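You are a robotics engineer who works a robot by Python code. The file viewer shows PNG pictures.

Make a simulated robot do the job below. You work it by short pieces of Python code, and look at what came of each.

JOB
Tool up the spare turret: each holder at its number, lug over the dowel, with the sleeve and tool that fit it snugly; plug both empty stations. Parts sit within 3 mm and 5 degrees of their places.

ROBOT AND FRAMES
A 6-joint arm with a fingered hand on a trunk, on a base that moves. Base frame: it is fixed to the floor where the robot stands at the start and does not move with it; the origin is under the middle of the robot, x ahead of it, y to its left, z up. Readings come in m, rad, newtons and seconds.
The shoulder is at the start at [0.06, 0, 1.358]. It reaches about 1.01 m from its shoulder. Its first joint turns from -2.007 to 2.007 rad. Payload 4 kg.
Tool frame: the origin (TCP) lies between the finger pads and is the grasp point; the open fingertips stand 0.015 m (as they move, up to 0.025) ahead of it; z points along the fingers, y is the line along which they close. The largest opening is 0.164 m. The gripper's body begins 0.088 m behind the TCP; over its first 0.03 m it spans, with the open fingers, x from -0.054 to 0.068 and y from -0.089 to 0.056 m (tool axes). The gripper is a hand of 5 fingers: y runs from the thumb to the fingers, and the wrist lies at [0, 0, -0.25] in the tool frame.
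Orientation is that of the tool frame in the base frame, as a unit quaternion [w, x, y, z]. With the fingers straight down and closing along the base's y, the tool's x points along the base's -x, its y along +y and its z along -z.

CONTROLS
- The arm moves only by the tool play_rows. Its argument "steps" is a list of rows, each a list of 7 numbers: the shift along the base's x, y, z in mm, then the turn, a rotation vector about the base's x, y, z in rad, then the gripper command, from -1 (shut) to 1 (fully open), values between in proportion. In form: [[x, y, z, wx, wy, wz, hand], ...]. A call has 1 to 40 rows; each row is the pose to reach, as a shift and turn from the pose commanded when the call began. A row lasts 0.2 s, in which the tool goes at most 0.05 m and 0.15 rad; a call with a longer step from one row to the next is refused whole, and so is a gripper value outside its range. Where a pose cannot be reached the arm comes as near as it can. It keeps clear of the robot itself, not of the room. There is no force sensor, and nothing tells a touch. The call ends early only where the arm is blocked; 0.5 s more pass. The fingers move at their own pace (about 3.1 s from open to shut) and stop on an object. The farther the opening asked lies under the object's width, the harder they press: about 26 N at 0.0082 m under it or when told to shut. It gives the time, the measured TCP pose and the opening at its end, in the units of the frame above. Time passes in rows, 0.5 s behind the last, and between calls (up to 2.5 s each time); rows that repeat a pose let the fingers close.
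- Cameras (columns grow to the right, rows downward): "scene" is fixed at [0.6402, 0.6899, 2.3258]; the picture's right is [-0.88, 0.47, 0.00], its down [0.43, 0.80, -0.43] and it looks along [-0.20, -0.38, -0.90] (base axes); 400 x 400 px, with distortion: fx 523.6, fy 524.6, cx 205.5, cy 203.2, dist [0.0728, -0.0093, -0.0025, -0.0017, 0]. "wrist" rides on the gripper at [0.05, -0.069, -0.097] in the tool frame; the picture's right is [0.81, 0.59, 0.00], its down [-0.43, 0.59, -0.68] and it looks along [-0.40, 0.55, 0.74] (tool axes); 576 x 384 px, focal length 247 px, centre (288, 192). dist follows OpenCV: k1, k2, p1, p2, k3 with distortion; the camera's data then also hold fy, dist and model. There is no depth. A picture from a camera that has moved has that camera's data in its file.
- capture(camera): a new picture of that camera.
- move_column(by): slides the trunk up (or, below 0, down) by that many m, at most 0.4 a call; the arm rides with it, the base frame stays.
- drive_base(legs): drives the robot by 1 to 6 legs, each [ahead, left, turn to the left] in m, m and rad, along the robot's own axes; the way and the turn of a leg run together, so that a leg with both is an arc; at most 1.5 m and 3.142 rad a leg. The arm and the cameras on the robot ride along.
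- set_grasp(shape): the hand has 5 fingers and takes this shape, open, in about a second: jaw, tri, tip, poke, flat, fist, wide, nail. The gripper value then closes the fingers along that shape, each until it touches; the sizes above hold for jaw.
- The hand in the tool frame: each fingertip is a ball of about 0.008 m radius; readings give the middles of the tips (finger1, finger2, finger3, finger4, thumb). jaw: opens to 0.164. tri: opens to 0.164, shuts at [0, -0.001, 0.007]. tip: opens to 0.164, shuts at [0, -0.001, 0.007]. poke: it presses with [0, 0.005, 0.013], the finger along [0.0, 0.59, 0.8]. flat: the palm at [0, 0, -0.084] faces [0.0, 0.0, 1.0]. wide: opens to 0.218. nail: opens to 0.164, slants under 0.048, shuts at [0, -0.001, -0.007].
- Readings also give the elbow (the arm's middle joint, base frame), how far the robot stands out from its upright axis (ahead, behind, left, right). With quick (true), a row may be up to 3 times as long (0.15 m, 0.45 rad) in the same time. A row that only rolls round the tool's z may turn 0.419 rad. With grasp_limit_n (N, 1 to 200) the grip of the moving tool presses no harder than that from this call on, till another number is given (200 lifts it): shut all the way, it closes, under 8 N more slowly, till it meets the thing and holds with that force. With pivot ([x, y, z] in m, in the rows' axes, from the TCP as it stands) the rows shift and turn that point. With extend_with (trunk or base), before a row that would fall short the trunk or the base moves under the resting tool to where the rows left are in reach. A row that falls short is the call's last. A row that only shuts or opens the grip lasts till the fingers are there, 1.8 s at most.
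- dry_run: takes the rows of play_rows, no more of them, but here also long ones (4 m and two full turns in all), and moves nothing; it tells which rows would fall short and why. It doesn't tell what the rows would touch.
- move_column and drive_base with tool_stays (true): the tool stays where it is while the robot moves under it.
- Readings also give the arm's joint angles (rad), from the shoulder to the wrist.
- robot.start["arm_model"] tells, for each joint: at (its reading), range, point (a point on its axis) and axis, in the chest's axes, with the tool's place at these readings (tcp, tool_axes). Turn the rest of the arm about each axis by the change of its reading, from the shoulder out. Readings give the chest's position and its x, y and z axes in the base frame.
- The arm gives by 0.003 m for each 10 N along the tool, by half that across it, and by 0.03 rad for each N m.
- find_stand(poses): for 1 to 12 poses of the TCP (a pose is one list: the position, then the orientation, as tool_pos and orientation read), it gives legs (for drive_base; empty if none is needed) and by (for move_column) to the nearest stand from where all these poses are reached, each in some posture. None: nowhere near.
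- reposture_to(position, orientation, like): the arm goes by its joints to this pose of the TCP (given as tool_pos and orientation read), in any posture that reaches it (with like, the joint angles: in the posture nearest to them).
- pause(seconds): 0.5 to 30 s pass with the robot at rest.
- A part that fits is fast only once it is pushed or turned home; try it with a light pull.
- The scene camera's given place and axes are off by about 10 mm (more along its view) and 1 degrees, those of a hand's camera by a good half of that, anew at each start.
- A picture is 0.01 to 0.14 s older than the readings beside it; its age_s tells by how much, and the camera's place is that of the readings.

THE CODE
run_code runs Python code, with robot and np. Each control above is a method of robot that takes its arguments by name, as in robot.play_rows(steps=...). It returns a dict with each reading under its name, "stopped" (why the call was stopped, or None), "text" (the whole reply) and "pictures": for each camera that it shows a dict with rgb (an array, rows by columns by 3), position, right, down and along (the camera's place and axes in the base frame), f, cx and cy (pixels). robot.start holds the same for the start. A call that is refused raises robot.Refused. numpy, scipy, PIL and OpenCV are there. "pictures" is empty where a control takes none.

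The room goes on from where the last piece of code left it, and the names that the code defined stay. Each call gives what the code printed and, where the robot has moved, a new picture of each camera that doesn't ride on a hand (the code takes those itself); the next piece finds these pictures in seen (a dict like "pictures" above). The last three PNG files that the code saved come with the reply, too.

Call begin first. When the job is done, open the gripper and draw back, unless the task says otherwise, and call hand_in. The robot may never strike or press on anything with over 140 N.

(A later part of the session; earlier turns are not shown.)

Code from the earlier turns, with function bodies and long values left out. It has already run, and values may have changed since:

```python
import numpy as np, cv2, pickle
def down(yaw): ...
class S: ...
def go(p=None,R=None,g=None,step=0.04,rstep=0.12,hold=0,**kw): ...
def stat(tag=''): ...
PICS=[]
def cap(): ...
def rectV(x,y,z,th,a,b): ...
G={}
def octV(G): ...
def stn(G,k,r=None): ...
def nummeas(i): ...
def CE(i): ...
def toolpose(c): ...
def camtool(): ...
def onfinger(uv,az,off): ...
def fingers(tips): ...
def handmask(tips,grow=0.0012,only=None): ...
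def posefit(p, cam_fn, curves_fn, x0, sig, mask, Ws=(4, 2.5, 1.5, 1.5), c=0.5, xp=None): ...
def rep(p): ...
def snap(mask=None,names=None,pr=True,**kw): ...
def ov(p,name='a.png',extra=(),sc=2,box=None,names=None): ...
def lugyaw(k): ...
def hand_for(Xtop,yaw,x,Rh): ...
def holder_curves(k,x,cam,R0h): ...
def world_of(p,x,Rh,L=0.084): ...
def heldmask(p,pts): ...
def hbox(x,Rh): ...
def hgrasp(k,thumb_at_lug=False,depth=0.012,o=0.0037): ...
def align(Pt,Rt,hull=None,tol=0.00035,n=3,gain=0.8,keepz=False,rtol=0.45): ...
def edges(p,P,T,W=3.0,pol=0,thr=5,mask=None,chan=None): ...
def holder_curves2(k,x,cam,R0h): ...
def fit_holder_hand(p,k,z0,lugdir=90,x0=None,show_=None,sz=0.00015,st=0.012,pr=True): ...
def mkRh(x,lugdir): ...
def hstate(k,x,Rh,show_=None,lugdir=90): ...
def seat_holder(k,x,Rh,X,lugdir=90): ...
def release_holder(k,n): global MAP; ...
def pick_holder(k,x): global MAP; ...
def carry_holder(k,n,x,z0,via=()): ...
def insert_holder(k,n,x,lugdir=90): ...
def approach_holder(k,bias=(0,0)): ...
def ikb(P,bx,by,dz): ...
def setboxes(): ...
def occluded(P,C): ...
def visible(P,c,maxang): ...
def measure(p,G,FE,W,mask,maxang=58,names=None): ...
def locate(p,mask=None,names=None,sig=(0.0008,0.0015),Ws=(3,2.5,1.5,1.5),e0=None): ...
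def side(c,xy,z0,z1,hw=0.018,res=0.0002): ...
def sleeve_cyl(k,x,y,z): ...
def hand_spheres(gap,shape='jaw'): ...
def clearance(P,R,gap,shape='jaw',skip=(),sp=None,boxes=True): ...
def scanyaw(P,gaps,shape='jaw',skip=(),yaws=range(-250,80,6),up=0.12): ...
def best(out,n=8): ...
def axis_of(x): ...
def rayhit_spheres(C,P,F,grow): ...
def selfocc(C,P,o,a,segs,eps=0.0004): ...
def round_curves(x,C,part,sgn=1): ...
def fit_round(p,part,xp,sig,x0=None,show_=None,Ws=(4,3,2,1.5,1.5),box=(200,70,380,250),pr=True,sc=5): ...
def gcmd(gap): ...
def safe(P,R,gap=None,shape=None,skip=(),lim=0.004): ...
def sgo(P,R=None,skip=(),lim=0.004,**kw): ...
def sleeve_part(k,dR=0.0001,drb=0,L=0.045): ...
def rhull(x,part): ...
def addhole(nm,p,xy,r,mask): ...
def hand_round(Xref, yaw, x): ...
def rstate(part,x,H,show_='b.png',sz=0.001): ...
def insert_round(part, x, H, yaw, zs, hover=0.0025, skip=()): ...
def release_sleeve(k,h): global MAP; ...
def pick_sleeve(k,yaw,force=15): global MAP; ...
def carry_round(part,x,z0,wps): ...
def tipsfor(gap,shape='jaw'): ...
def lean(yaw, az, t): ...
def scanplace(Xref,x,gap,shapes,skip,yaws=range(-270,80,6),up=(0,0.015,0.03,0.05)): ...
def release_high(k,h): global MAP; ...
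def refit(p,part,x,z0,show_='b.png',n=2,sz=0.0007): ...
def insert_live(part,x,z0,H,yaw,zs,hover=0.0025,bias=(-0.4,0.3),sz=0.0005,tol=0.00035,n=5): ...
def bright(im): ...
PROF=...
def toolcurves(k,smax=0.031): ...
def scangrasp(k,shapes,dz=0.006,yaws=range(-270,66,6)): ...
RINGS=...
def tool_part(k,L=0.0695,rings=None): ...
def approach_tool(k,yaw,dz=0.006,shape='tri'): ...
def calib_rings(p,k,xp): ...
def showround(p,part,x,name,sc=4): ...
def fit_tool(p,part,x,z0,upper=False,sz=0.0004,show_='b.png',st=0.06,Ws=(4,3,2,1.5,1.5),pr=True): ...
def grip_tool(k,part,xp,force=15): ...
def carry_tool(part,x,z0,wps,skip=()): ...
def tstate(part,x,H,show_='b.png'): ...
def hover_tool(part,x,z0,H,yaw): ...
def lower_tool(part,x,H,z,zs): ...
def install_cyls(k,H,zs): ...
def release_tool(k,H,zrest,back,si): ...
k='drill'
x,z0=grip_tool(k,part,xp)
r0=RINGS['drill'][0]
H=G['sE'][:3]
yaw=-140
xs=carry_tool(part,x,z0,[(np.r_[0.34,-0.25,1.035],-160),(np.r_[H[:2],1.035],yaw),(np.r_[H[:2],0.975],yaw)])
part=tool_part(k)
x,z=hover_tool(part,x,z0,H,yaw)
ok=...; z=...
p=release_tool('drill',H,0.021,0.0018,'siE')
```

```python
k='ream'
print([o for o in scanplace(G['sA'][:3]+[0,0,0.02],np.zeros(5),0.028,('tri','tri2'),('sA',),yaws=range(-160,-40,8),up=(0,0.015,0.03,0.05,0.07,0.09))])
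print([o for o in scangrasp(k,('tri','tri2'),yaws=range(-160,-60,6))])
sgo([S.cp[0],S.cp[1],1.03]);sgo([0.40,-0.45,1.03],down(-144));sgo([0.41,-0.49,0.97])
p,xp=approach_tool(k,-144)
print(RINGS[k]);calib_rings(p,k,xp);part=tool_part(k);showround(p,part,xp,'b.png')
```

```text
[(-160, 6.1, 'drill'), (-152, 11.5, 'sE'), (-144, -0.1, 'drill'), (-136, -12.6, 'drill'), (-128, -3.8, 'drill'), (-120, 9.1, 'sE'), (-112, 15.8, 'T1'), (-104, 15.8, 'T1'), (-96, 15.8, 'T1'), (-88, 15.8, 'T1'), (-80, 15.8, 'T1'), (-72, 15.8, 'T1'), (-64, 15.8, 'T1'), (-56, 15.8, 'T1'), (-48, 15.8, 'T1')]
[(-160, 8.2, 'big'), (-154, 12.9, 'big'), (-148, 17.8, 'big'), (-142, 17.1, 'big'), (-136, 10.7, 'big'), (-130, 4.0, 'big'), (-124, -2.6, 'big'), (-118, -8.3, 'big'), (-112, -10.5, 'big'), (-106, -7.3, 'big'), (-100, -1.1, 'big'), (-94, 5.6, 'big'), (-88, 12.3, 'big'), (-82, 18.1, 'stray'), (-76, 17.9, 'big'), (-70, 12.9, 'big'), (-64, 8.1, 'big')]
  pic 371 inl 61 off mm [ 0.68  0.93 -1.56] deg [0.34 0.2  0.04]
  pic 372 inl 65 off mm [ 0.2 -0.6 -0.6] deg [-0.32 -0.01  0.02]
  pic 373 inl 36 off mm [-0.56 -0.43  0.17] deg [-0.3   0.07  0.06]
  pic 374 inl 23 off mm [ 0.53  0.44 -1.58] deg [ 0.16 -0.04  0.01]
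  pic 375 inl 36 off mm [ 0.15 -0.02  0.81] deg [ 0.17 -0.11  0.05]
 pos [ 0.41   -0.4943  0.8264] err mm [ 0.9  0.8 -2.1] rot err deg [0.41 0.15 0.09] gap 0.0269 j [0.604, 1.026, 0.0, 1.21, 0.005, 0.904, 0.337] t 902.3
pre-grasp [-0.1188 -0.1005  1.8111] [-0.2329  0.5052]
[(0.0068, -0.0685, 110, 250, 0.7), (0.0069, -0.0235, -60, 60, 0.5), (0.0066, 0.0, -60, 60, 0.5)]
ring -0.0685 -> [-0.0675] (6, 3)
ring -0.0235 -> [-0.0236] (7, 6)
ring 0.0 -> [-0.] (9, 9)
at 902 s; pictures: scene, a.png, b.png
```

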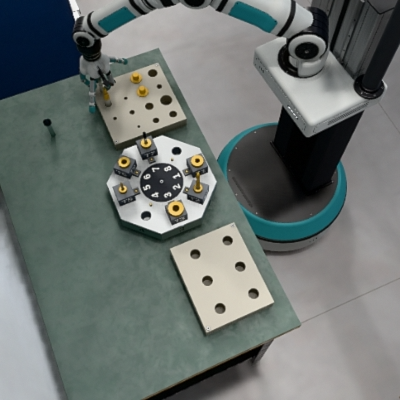

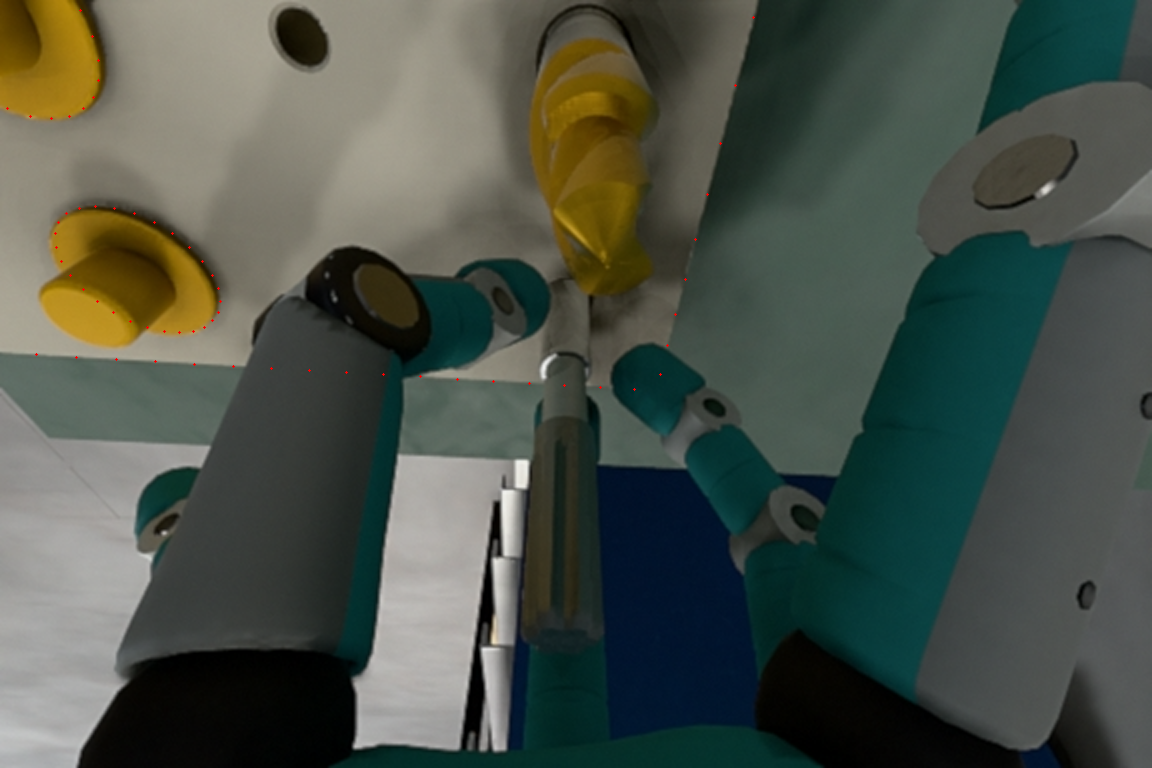

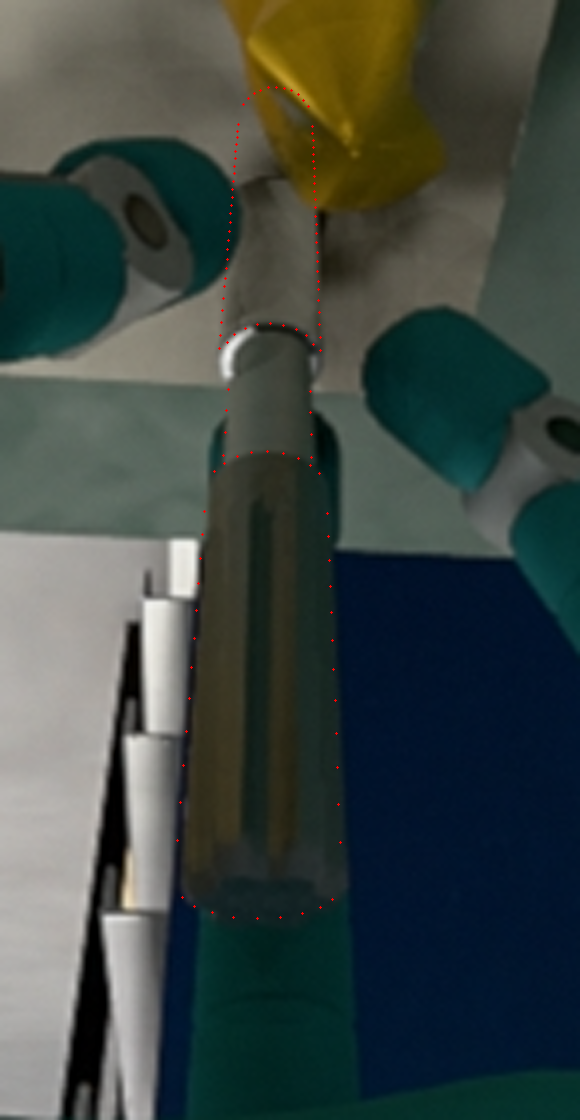

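```python
x,z0=grip_tool(k,part,xp)
go([S.cp[0],S.cp[1],0.91],step=0.01,hold=1);stat()
p=cap();print(z0,xp[2]);x=fit_tool(p,part,xp,z0)
```

```text
pos [ 0.41   -0.4944  0.8262] err mm [ 0.9  0.7 -2.3] rot err deg [0.41 0.15 0.09] gap 0.0101 j [0.604, 1.026, 0.0, 1.21, 0.005, 0.904, 0.337] t 904.2
[[0.0982, -0.0322, 0.0012], [0.0073, 0.0099, 0.0057], [-0.0074, 0.0105, 0.0059], [-0.0967, -0.0314, 0.0013], [-0.0001, -0.0117, 0.0067]]
pic 376 n 42/35 med 0.17 e [ 0.1  0.3 -0.6 -0.5  0.8  0.7] sd [0.2 0.2 0.1 1.2 1.3 1.1] | true-cmd [ 0.8  0.7 -2.5] [0.38 0.13 0.18]
z0 0.0015083305090958232
  in hand ref [-0.63  1.2   1.12] tilt [-4.6   6.35] tip [-6.16  8.83 69.98] n 37 29 med 0.26 sd [0.25 0.36 0.35] [0.37 0.51]
 pos [ 0.4093 -0.4949  0.8776] err mm [ 0.2  0.2 -0.9] rot err deg [0.41 0.15 0.09] gap 0.0102 j [0.604, 0.941, 0.0, 1.227, 0.005, 0.97, 0.335] t 907.1
  in hand ref [-0.99  1.23  1.33] tilt [-4.76  6.42] tip [-6.71  8.94 70.16] n 38 27 med 0.23 sd [0.26 0.36 0.35] [0.38 0.54]
  in hand ref [ 1.85 -2.65  1.61] tilt [-1.59  2.08] tip [-0.07 -0.13 71.03] n 79 70 med 0.10 sd [0.15 0.2  0.33] [0.11 0.14]
 pos [ 0.409  -0.4948  0.908 ] err mm [-0.1  0.3 -2. ] rot err deg [0.41 0.15 0.09] gap 0.0102 j [0.606, 0.892, 0.0, 1.229, 0.005, 1.019, 0.337] t 908.4
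0.0015083305090958232 0.0018111092171045394
  in hand ref [ 1.64 -2.38  1.39] tilt [-1.56  2.05] tip [-0.25  0.1  70.82] n 82 70 med 0.15 sd [0.16 0.21 0.34] [0.12 0.15]
at 908 s; pictures: scene, a.png, b.png
```

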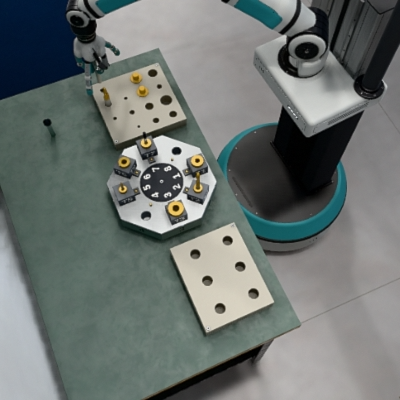

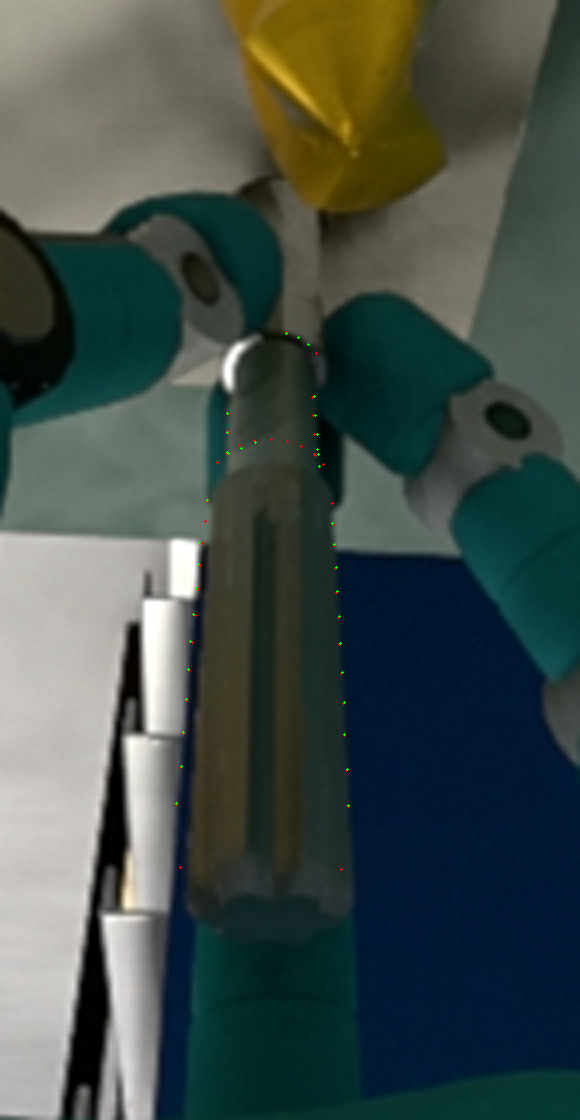

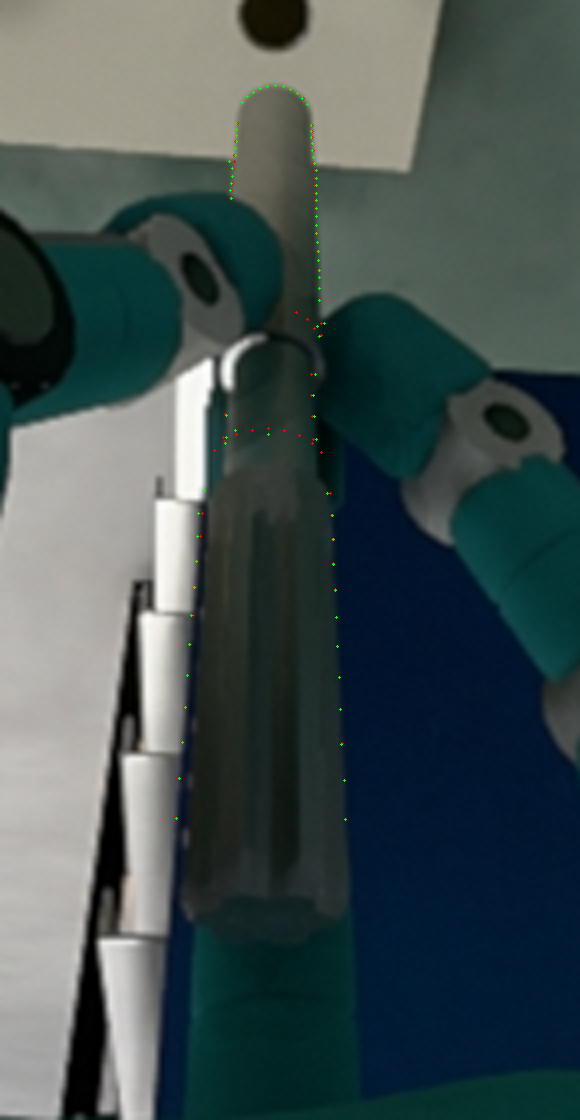

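```python
for zz in (0.0,-0.001):
    x=fit_tool(p,part,np.r_[0,0,zz,0,0],zz,sz=0.002,Ws=(3,2,1.5,1.5))
```

```text
in hand ref [ 1.89 -2.7  -1.55] tilt [-1.09  1.4 ] tip [ 0.57 -1.   67.92] n 82 74 med 0.15 sd [0.2  0.26 0.59] [0.12 0.15]
  in hand ref [ 1.97 -2.8  -2.27] tilt [-0.98  1.27] tip [ 0.77 -1.26 67.2 ] n 80 74 med 0.15 sd [0.2  0.26 0.56] [0.11 0.14]
at 908 s; pictures: b.png
```

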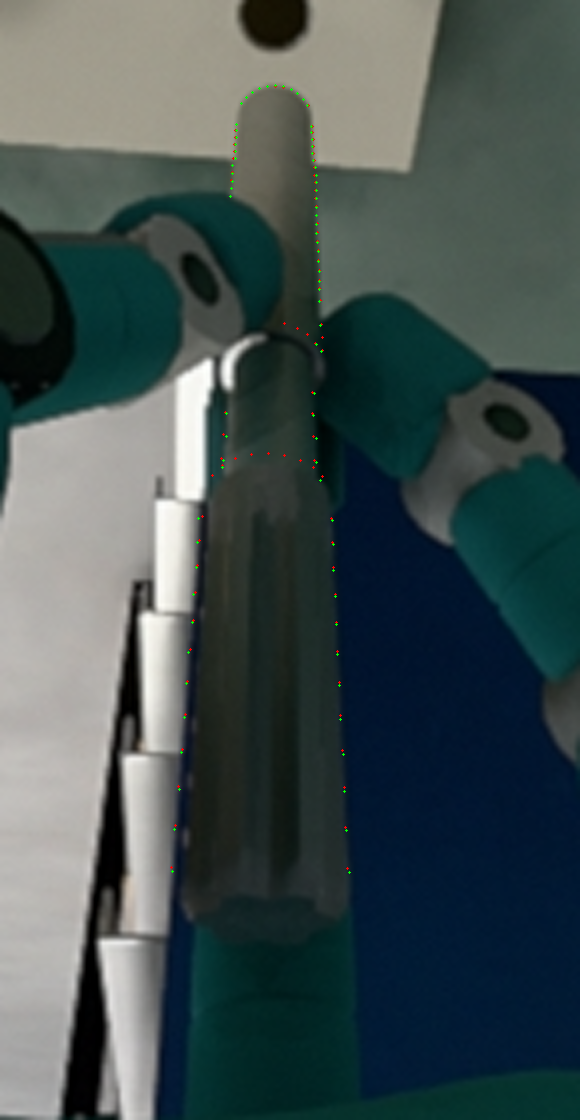

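```python
def gripcentre(tips):
    T=np.array(tips)[[1,2,4],:2];A=2*(T[1:]-T[0]);b=(T[1:]**2).sum(1)-(T[0]**2).sum();c=np.linalg.solve(A,b);return c,np.linalg.norm(T[0]-c)
print([gripcentre(PICS[i]['tips']) for i in (-3,-2,-1)])
for i in (326,328,353,355,356): print(i,gripcentre(PICS[i]['tips']))
part['segs']=[(0.0066,-0.0665,-0.0240)]+list(PROF[k][1:])
part['curves'][0]=('l',0.0071,-0.064,-0.027,12,0.3)
print(part['curves'])
x=fit_round(p,part,[0,0.0005,-0.0002,0,0],[0.0004,0.0004,0.002,0.04,0.04],show_='b.png',box=part['box'],sc=4,Ws=(2.5,2,1.5,1.5))
```

```text
[(array([-0.0004,  0.0005]), np.float64(0.012191217821324674)), (array([-0.0004,  0.0005]), np.float64(0.012191217821324674)), (array([-0.0004,  0.0005]), np.float64(0.012191217821324674))]
326 (array([0.0002, 0.    ]), np.float64(0.009334983362584487))
328 (array([-0.0012,  0.0003]), np.float64(0.009576546305257233))
353 (array([ 0.001 , -0.0008]), np.float64(0.011457174973219476))
355 (array([-0.0005,  0.0004]), np.float64(0.011370044633745396))
356 (array([-0.0005,  0.0004]), np.float64(0.011370044633745396))
[('l', 0.0071, -0.064, -0.027, 12, 0.3), ('l', 0.0053, -0.018, -0.006, 4, 0.5), ('c', 0.0068, np.float64(-0.06752196873796452), 110, 250, 9, 0.7, 0), ('c', 0.0069, np.float64(-0.02358015572057823), -60, 60, 9, 0.5, 0), ('c', 0.0066, np.float64(-3.616511544479454e-05), -60, 60, 9, 0.5, 0), ('l', 0.00686, 0.002, 0.016, 6, 1.0), ('l', 0.00686, 0.018, 0.0665, 20, 1.0), ('c', 0.00686, 0.0689, -60, 60, 11, 1.0, 0)]
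  in hand ref [-0.06  0.2   0.5 ] tilt [ 0.1  -0.45] tip [ 0.06 -0.34 70.  ] n 79 73 med 0.15 sd [0.14 0.2  0.18] [0.11 0.15]
at 908 s; pictures: b.png
```

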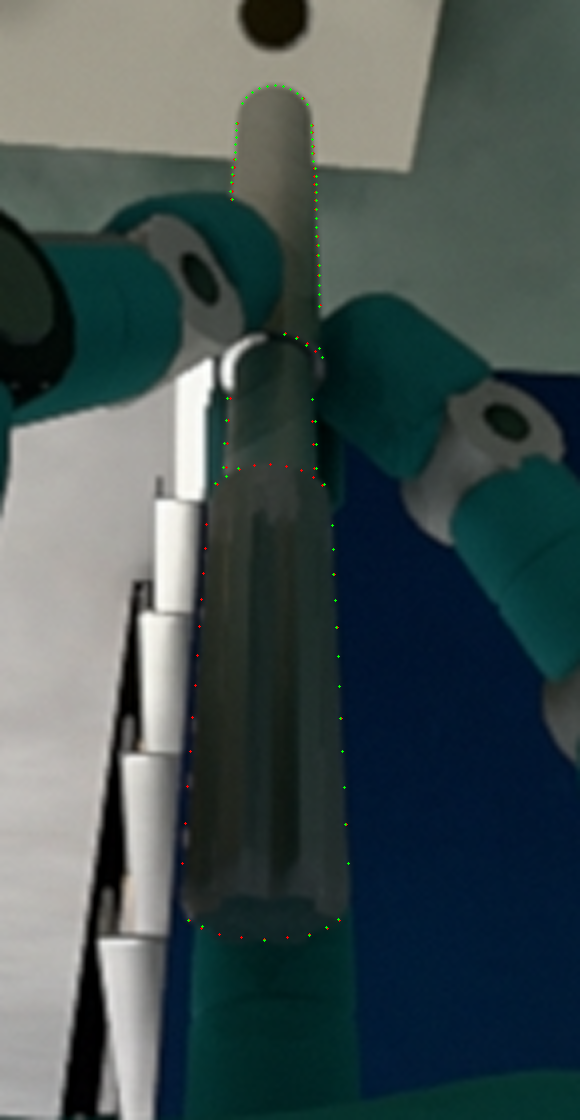

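```python
z0=x[2];H=G['sA'][:3];yaw=-88
sgo([S.cp[0],S.cp[1],0.98],step=0.02)
xs=carry_tool(part,x,z0,[(np.r_[0.30,-0.40,1.02],-110),(np.r_[0.26,-0.2,1.02],yaw),(np.r_[H[:2],1.02],yaw),(np.r_[H[:2],0.975],yaw)])
x,z=hover_tool(part,xs[-1],z0,H,yaw);print(x,z)
```

```text
in hand ref [-0.13  0.43  0.68] tilt [ 0.2  -1.04] tip [ 0.1  -0.83 70.17] n 92 88 med 0.11 sd [0.13 0.18 0.16] [0.1  0.13]
  in hand ref [-0.19  0.67  0.86] tilt [ 0.56 -1.5 ] tip [ 0.48 -1.15 70.33] n 91 83 med 0.19 sd [0.14 0.18 0.18] [0.1  0.13]
  in hand ref [-0.15  1.17  0.95] tilt [ 0.88 -2.92] tip [ 0.92 -2.37 70.35] n 81 67 med 0.31 sd [0.15 0.21 0.22] [0.13 0.16]
  in hand ref [-0.13  1.04  0.95] tilt [ 0.91 -2.59] tip [ 0.97 -2.1  70.37] n 90 79 med 0.28 sd [0.15 0.2  0.2 ] [0.11 0.15]
pic 382 n 382/306 med 0.29 e [-0.7  0.   0.2 -0.2 -0.8  2.1] sd [0.1 0.1 0.2 0.3 0.6 0.3] | true-cmd [ 0.  -0.8 -2.2] [-0.21  0.34  0.06]
  in hand ref [0.11 0.73 0.4 ] tilt [ 0.86 -2.29] tip [ 1.15 -2.04 69.84] n 90 68 med 0.34 sd [0.15 0.21 0.19] [0.12 0.15]
  pic 384 inl 284 tip off [ 0.62 -0.63 -0.05] rot [-0.03  0.2   0.07]
  pic 385 inl 285 tip off [ 0.28  0.02 -0.37] rot [-0.03  0.2   0.07]
[ 0.0001  0.0007  0.0004  0.015  -0.04  ] 0.07163014317817457
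at 923 s; pictures: scene, b.png, c.png, a.png
```

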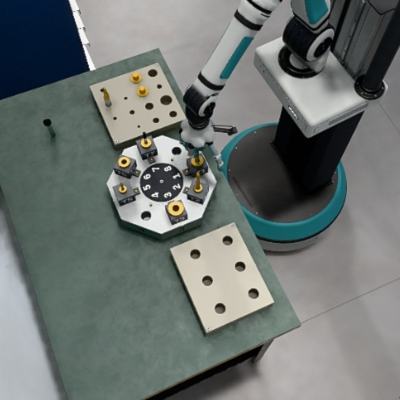

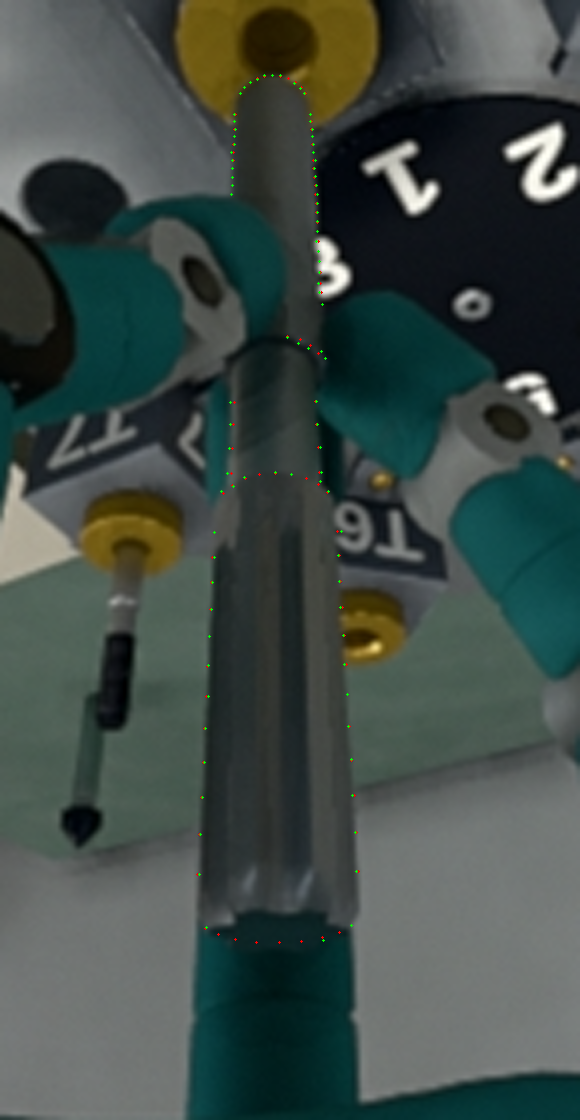

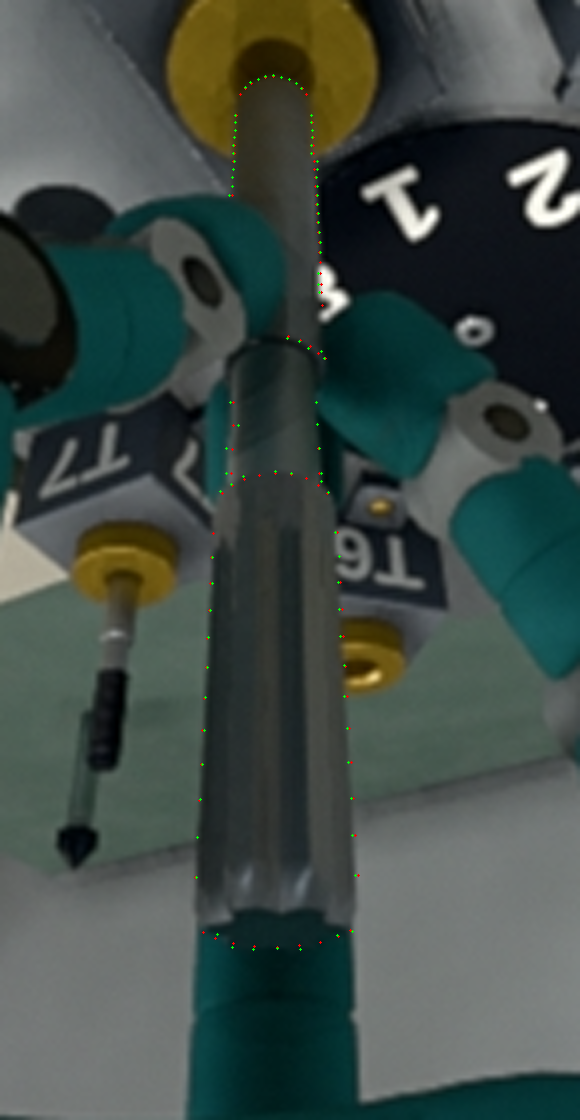

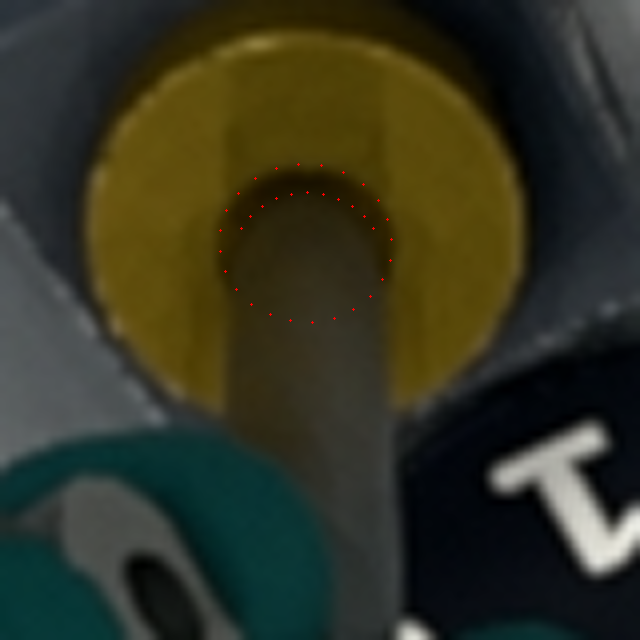

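```python
ok,z=lower_tool(part,x,H,z,[0.0675,0.0645,0.058]);print(ok,z)
if ok: ok,z=lower_tool(part,x,H,z,[0.048,0.038,0.028,0.024,0.022,0.0205,0.019]);print(ok,z)
stat()
```

```text
pic 386 inl 277 ref-H mm [ 0.1  0.1 67.6] true-cmd [ 0.4 -0.6 -2.5] slip [ 0.3 -0.5 -0.5] [ 0.2 -0.1]
   pic 387 inl 277 ref-H mm [-0.2  0.1 65.2] true-cmd [ 0.1 -0.6 -1.8] slip [ 0.1 -0.5 -0.4] [0.2 0. ]
   pic 388 inl 267 ref-H mm [-0.4 -0.1 56.9] true-cmd [-0.1 -0.8 -2.9] slip [-0.1 -0.   0. ] [0.4 0.1]
True 0.056947489644465055
   pic 389 inl 244 ref-H mm [-0.3 -0.1 48.3] true-cmd [-0.  -0.9 -2.6] slip [-0.2 -0.   0.3] [0.4 0.5]
   pic 390 inl 221 ref-H mm [-0.2  0.1 38.4] true-cmd [ 0.1 -0.6 -2.2] slip [-0.2 -0.3  0.3] [0.4 0.4]
   pic 391 inl 182 ref-H mm [ 0.2 -0.1 27.4] true-cmd [ 0.4 -0.9 -2.8] slip [-0.1 -0.4  0.3] [0.2 0.3]
   pic 392 inl 166 ref-H mm [-0.1  0.7 24.4] true-cmd [ 0.2 -0.1 -2.4] slip [-0.  -0.5  0.3] [0.1 0.1]
   pic 393 inl 161 ref-H mm [ 0.4  0.5 22.4] true-cmd [ 0.6 -0.3 -2. ] slip [-0.1 -0.3  0.2] [-0.  0.]
   pic 394 inl 159 ref-H mm [ 0.3  0.9 21.7] true-cmd [ 0.6  0.2 -0.8] slip [-0.1 -0.5 -0.7] [-0.1 -0. ]
   pic 395 inl 159 ref-H mm [ 0.2  0.5 21.4] true-cmd [ 0.5 -0.3  1.5] slip [-0.2 -0.3 -0.6] [0.1 0.1]
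RESIST at 22.0
False 0.02136139460350517
 pos [ 0.2684 -0.0394  0.901 ] err mm [-0.1 -0.3  2.1] rot err deg [-0.08  0.05  0.06] gap 0.0103 j [-0.201, 0.335, 0.0, 2.225, -0.038, 0.546, 0.199] t 936.8
at 937 s; pictures: scene, b.png
```

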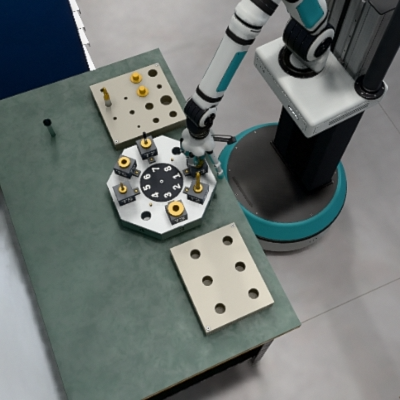

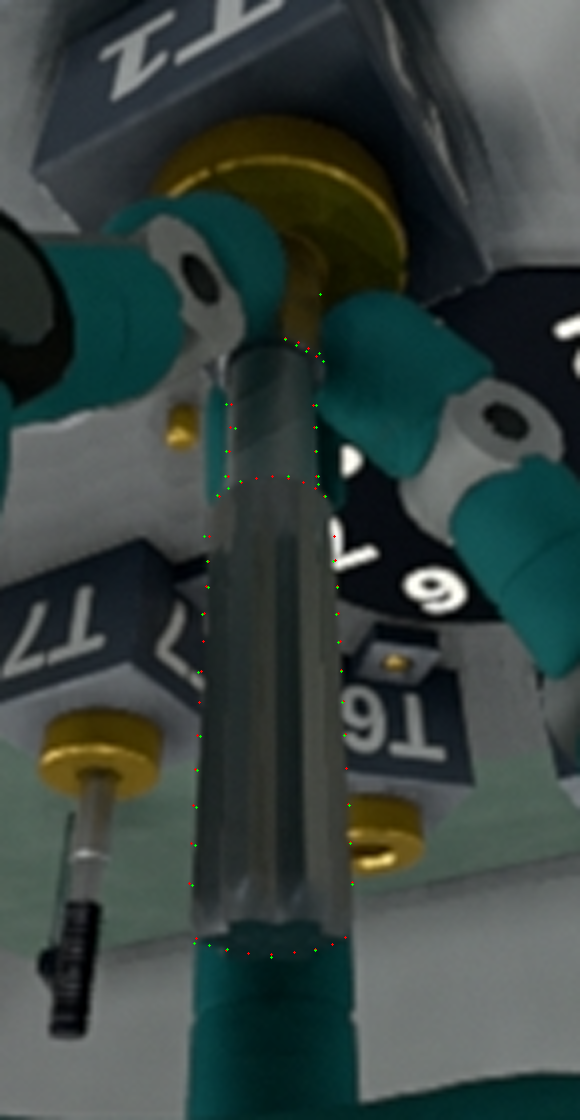

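```python
p=release_tool('ream',H,0.0215,0.003,'siA')
print([o for o in scanplace(G['sC'][:3]+[0,0,0.02],np.zeros(5),0.034,('tri','tri2'),('sC',),yaws=range(-260,-60,8),up=(0,0.015,0.03,0.05,0.07,0.09))])
print([o for o in scangrasp('big',('tri','tri2'),yaws=range(-260,60,10))])
```

```text
pos [ 0.2681 -0.0391  0.9014] err mm [-0.4  0.  -0.5] rot err deg [-0.16  0.13  0.06] gap 0.0104 j [-0.201, 0.333, 0.0, 2.227, -0.038, 0.548, 0.201] t 937.9
 pos [ 0.2692 -0.0387  0.9008] err mm [ 0.7  0.4 -1.1] rot err deg [-0.08  0.21 -0.02] gap 0.0277 j [-0.202, 0.335, 0.0, 2.227, -0.038, 0.546, 0.201] t 940.5
 pos [ 0.2699 -0.0391  1.0144] err mm [1.4 0.  0.6] rot err deg [-0.08  0.21 -0.02] gap 0.0277 j [-0.201, 0.098, 0.0, 2.175, -0.026, 0.834, 0.185] t 943.6
pic 397 n 408/340 med 0.30 e [-1.2  0.5  0.6 -0.8 -0.9 -0. ] sd [0.2 0.1 0.2 0.4 0.6 0.3] | true-cmd [ 0.3 -0.  -0.9] [-0.09  0.16  0.12]
[(-260, 15.9, 'T3'), (-252, 15.9, 'T3'), (-244, 15.9, 'T3'), (-236, 15.9, 'T3'), (-228, 15.9, 'T3'), (-220, 15.9, 'T3'), (-212, 15.9, 'T3'), (-204, 15.9, 'T3'), (-196, 15.9, 'T3'), (-188, 15.9, 'T3'), (-180, 15.9, 'T3'), (-172, 15.9, 'T3'), (-164, 14.0, 'sE'), (-156, 3.8, 'drill'), (-148, -9.3, 'drill'), (-140, -7.3, 'drill'), (-132, 5.7, 'drill'), (-124, 15.6, 'sE'), (-116, 15.9, 'T3'), (-108, 15.9, 'T3'), (-100, 15.9, 'T3'), (-92, 15.9, 'T3'), (-84, 15.9, 'T3'), (-76, 15.9, 'T3'), (-68, 15.9, 'T3')]
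[(-260, 18.1, 'stray'), (-250, 18.1, 'stray'), (-240, 18.1, 'stray'), (-230, 18.1, 'stray'), (-220, 18.1, 'stray'), (-210, 18.1, 'stray'), (-200, 18.1, 'stray'), (-190, 18.1, 'stray'), (-180, 18.1, 'stray'), (-170, 13.0, 'p2'), (-160, 14.0, 'p2'), (-150, 18.1, 'stray'), (-140, 17.0, 'p1'), (-130, 18.1, 'stray'), (-120, 18.1, 'stray'), (-110, 18.1, 'stray'), (-100, 18.1, 'stray'), (-90, 18.1, 'stray'), (-80, 18.1, 'stray'), (-70, 18.1, 'stray'), (-60, 18.1, 'stray'), (-50, 18.1, 'stray'), (-40, 18.1, 'stray'), (-30, 14.4, 'p2'), (-20, 13.0, 'p2'), (-10, 18.1, 'stray'), (0, 18.0, 'p1'), (10, 18.1, 'stray'), (20, 18.1, 'stray'), (30, 18.1, 'stray'), (40, 18.1, 'stray'), (50, 18.1, 'stray')]
at 944 s; pictures: scene, a.png
```

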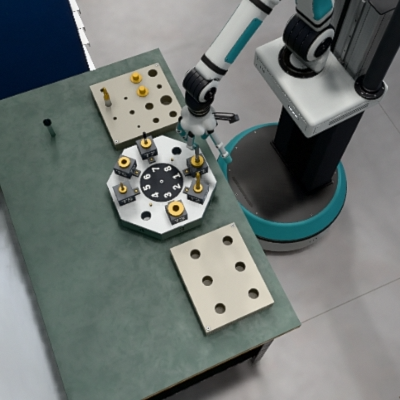

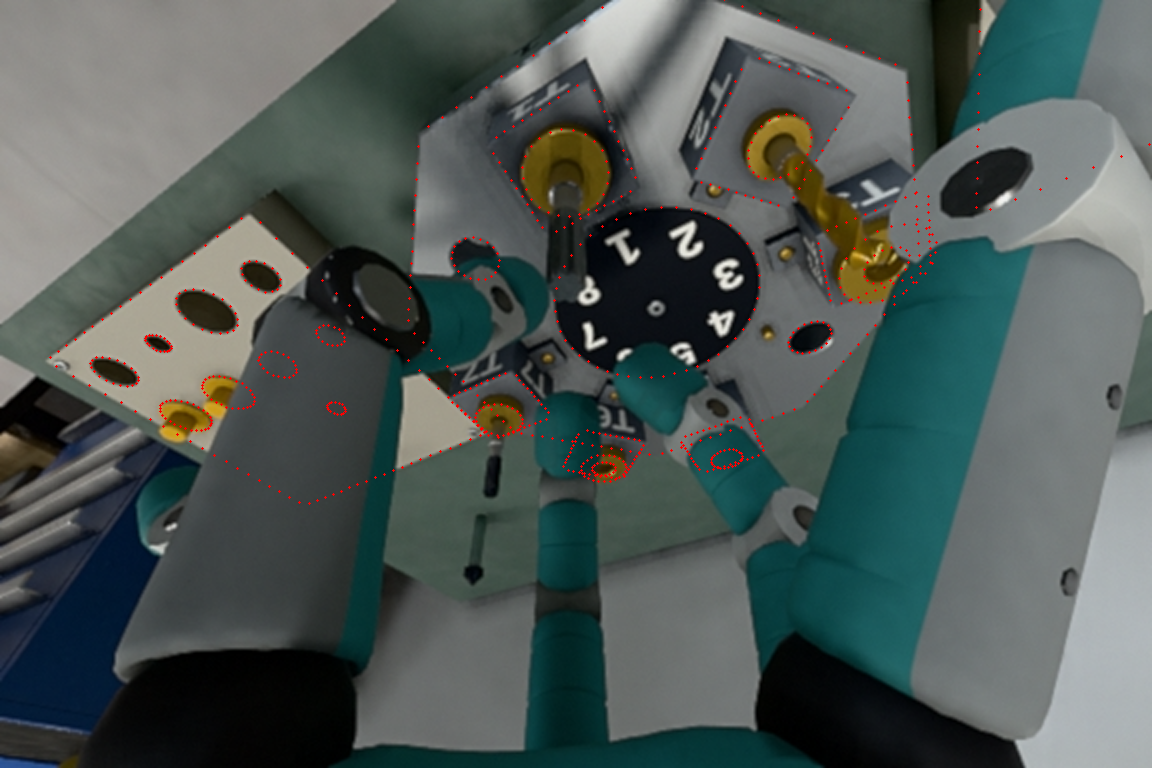

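```python
k='big'
sgo([S.cp[0],S.cp[1],1.03]);sgo([0.34,-0.30,1.03],down(-130));sgo([0.41,-0.43,1.0],down(-195));sgo([0.41,-0.43,0.96])
p,xp=approach_tool(k,-195)
print(RINGS[k]);calib_rings(p,k,xp);part=tool_part(k);showround(p,part,xp,'b.png')
```

```text
pic 398 inl 123 off mm [ 1.1  -0.71 -2.39] deg [0.1  0.03 0.13]
  pic 399 inl 126 off mm [ 0.4  -0.26 -0.19] deg [ 0.1  -0.    0.11]
  pic 400 inl 69 off mm [-0.23 -0.12 -0.72] deg [0.15 0.02 0.1 ]
 pos [ 0.4135 -0.4312  0.8255] err mm [-0.5 -1.4 -2.1] rot err deg [0.21 0.12 0.16] gap 0.0315 j [0.517, 0.951, 0.0, 1.361, 0.002, 0.829, 1.316] t 955.1
pre-grasp [ 0.1916 -0.1723  0.2825] [0.1539 0.3355]
[(0.0099, 0, -60, 60, 1.0)]
ring 0 -> [-0.0029] (8, 8)
at 955 s; pictures: scene, a.png, b.png
```

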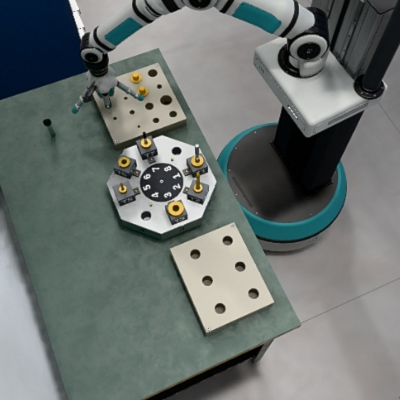

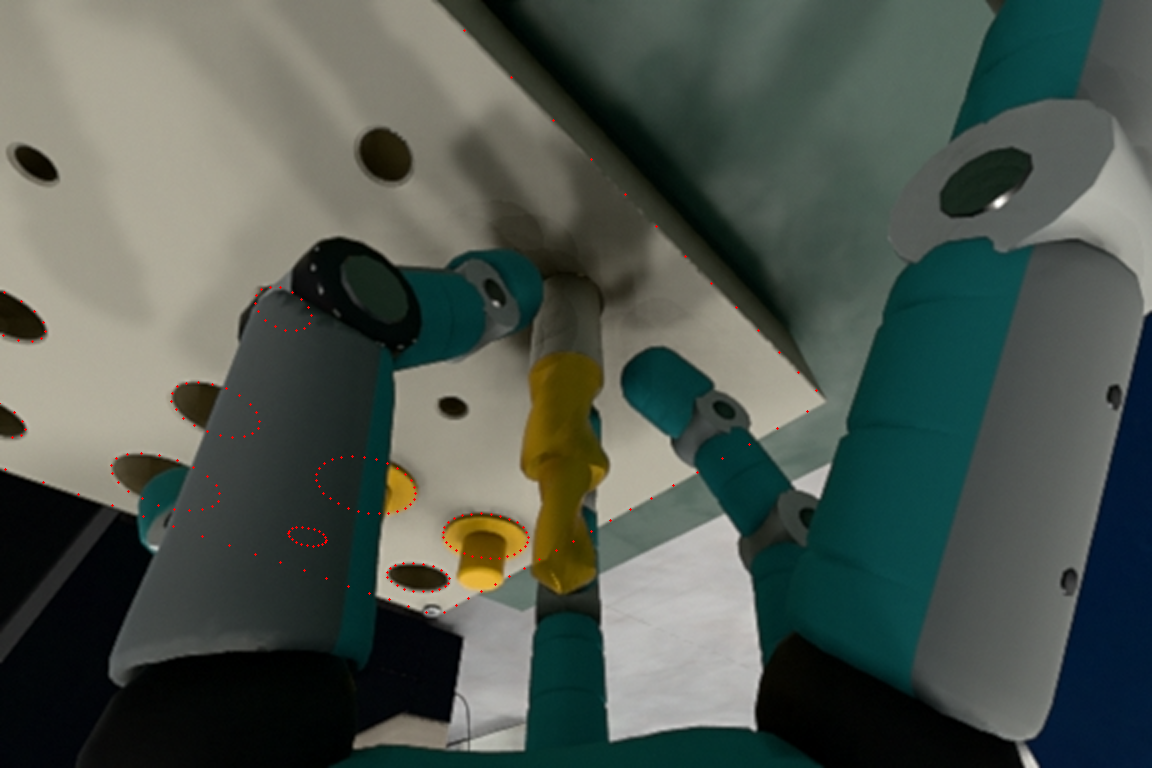

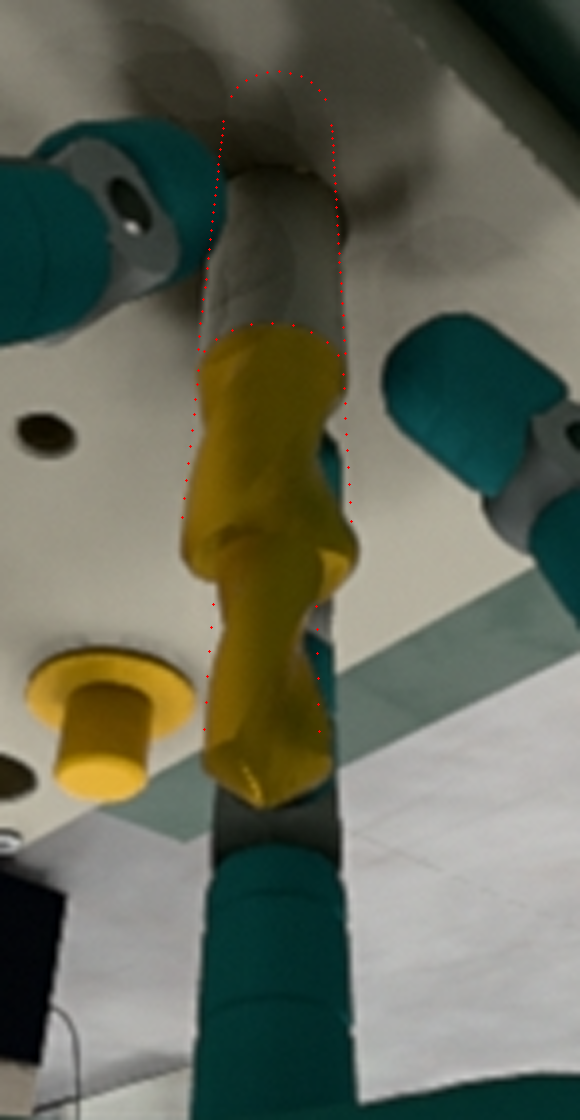

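```python
part['curves'][0]=('l',0.0097,-0.029,-0.004,10,0.1);part['curves'][1]=('l',0.0056,-0.053,-0.040,6,0.1);print(part['curves'])
x,z0=grip_tool(k,part,xp,force=20)
go([S.cp[0],S.cp[1],0.91],step=0.01,hold=1);stat()
p=cap();print(z0,xp[2],gripcentre(p['tips']));x=fit_tool(p,part,xp,z0)
```

```text
[('l', 0.0097, -0.029, -0.004, 10, 0.1), ('l', 0.0056, -0.053, -0.04, 6, 0.1), ('c', 0.0099, np.float64(-0.0028579205438653862), -60, 60, 9, 1.0, 0), ('l', 0.0099, 0.002, 0.016, 6, 1.0), ('l', 0.0099, 0.018, 0.0665, 20, 1.0), ('c', 0.0099, 0.0689, -60, 60, 11, 1.0, 0)]
 pos [ 0.4135 -0.431   0.8252] err mm [-0.5 -1.2 -2.4] rot err deg [0.21 0.12 0.16] gap 0.0137 j [0.517, 0.949, 0.0, 1.363, 0.002, 0.829, 1.316] t 957.0
[[0.0977, -0.0313, 0.0012], [0.0098, 0.0132, 0.0063], [-0.0094, 0.0131, 0.0069], [-0.0974, -0.0316, 0.001], [-0.0007, -0.014, 0.006]]
pic 401 n 91/68 med 0.37 e [-0.7  0.1 -0.3  1.5 -0.9  1.6] sd [0.1 0.2 0.2 0.9 0.9 0.7] | true-cmd [ 0.6 -0.5 -2.9] [0.27 0.04 0.21]
z0 0.00016544961766817856
  in hand ref [0.1  1.46 0.16] tilt [ 0.38 -0.09] tip [ 0.56  1.35 69.66] n 22 16 med 0.21 sd [0.33 0.62 0.4 ] [1.82 2.41]
 pos [ 0.4141 -0.4306  0.8766] err mm [ 0.1 -0.8 -1. ] rot err deg [0.2  0.01 0.16] gap 0.0136 j [0.515, 0.862, 0.0, 1.379, 0.002, 0.901, 1.316] t 960.0
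  in hand ref [0.53 1.07 0.23] tilt [ 0.24 -2.04] tip [ 0.82 -1.4  69.68] n 24 17 med 0.36 sd [0.31 0.6  0.39] [1.56 2.39]
  in hand ref [0.41 1.42 0.37] tilt [-0.4  -1.26] tip [-0.07 -0.11 69.85] n 68 56 med 0.11 sd [0.18 0.27 0.36] [0.13 0.18]
 pos [ 0.4147 -0.4307  0.9087] err mm [ 0.7 -0.9 -1.3] rot err deg [0.21 0.12 0.16] gap 0.0136 j [0.515, 0.81, 0.0, 1.379, 0.002, 0.953, 1.316] t 961.2
0.00016544961766817856 0.0002824708680264658 (array([-0.0008,  0.0012]), np.float64(0.015002310427384894))
  in hand ref [0.28 1.59 0.34] tilt [-0.63 -1.11] tip [-0.49  0.25 69.82] n 66 55 med 0.13 sd [0.18 0.26 0.36] [0.13 0.17]
at 961 s; pictures: scene, a.png, b.png
```

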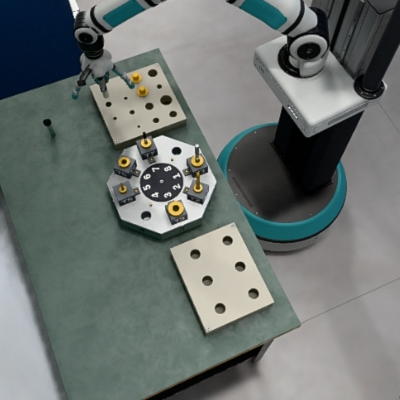

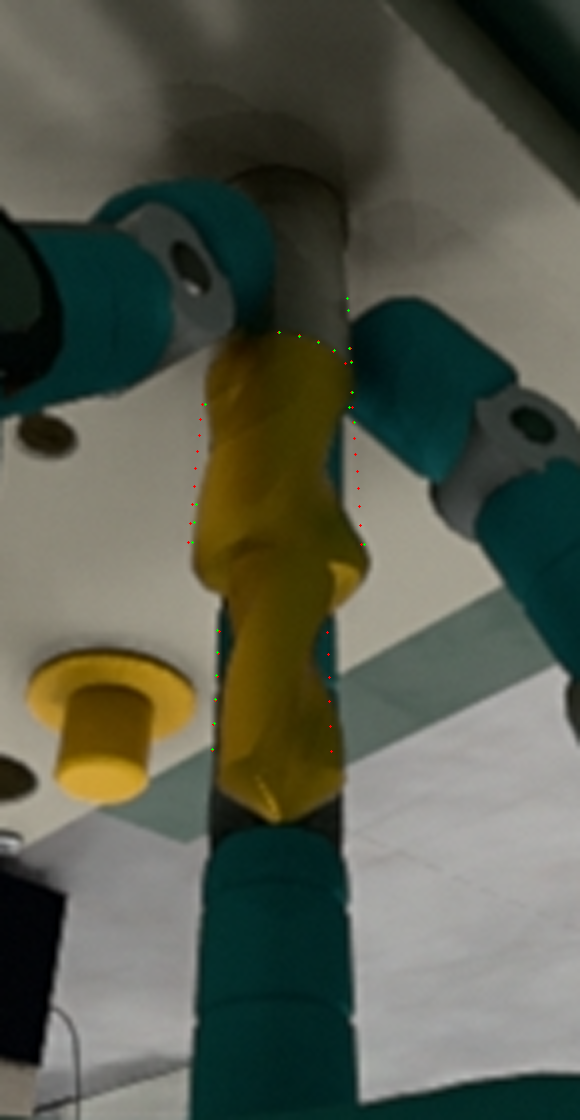

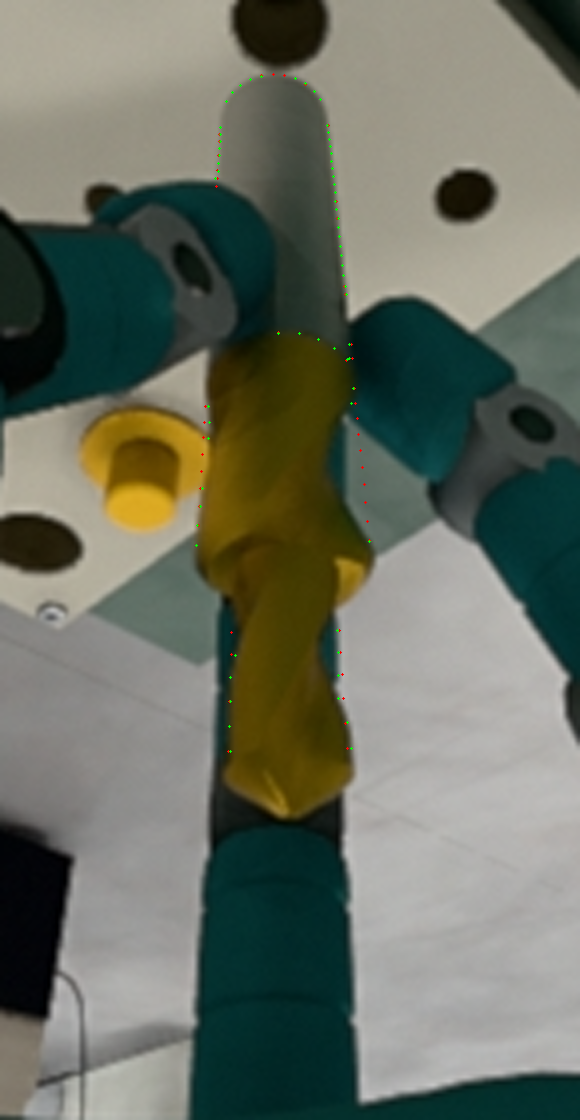

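```python
H=G['sC'][:3];yaw=-195
sgo([S.cp[0],S.cp[1],1.0],step=0.02)
xs=carry_tool(part,x,z0,[(np.r_[0.44,-0.30,1.03],yaw),(np.r_[0.44,-0.1,1.03],yaw),(np.r_[H[:2],1.02],yaw),(np.r_[H[:2],0.975],yaw)])
x,z=hover_tool(part,xs[-1],z0,H,yaw);print(x,z)
```

```text
in hand ref [0.21 1.51 0.41] tilt [-0.46 -0.82] tip [-0.34  0.52 69.9 ] n 64 57 med 0.10 sd [0.17 0.27 0.37] [0.12 0.18]
  in hand ref [0.48 1.45 0.24] tilt [-0.46 -0.55] tip [-0.08  0.79 69.74] n 63 55 med 0.18 sd [0.18 0.27 0.37] [0.13 0.19]
  in hand ref [ 0.71  1.43 -0.  ] tilt [-1.49 -0.91] tip [-1.09  0.33 69.47] n 59 45 med 0.33 sd [0.18 0.27 0.37] [0.12 0.18]
  in hand ref [0.72 1.66 0.26] tilt [-1.42 -1.22] tip [-1.    0.18 69.72] n 66 50 med 0.21 sd [0.18 0.27 0.37] [0.12 0.18]
pic 407 n 135/107 med 0.16 e [-0.4 -0.9 -1.   0.7 -0.3  0.5] sd [0.2 0.2 0.2 0.6 0.8 0.5] | true-cmd [ 1.1 -0.8 -2.1] [0.03 0.22 0.06]
  in hand ref [0.63 1.38 0.18] tilt [-1.35 -0.85] tip [-1.01  0.35 69.65] n 64 49 med 0.15 sd [0.18 0.26 0.37] [0.12 0.16]
  pic 409 inl 102 tip off [ 0.06 -0.19 -0.13] rot [-0.09  0.15  0.03]
[ 0.0006  0.0014  0.0002 -0.0236 -0.0149] 0.07187477009672211
at 975 s; pictures: scene, b.png, c.png, a.png
```

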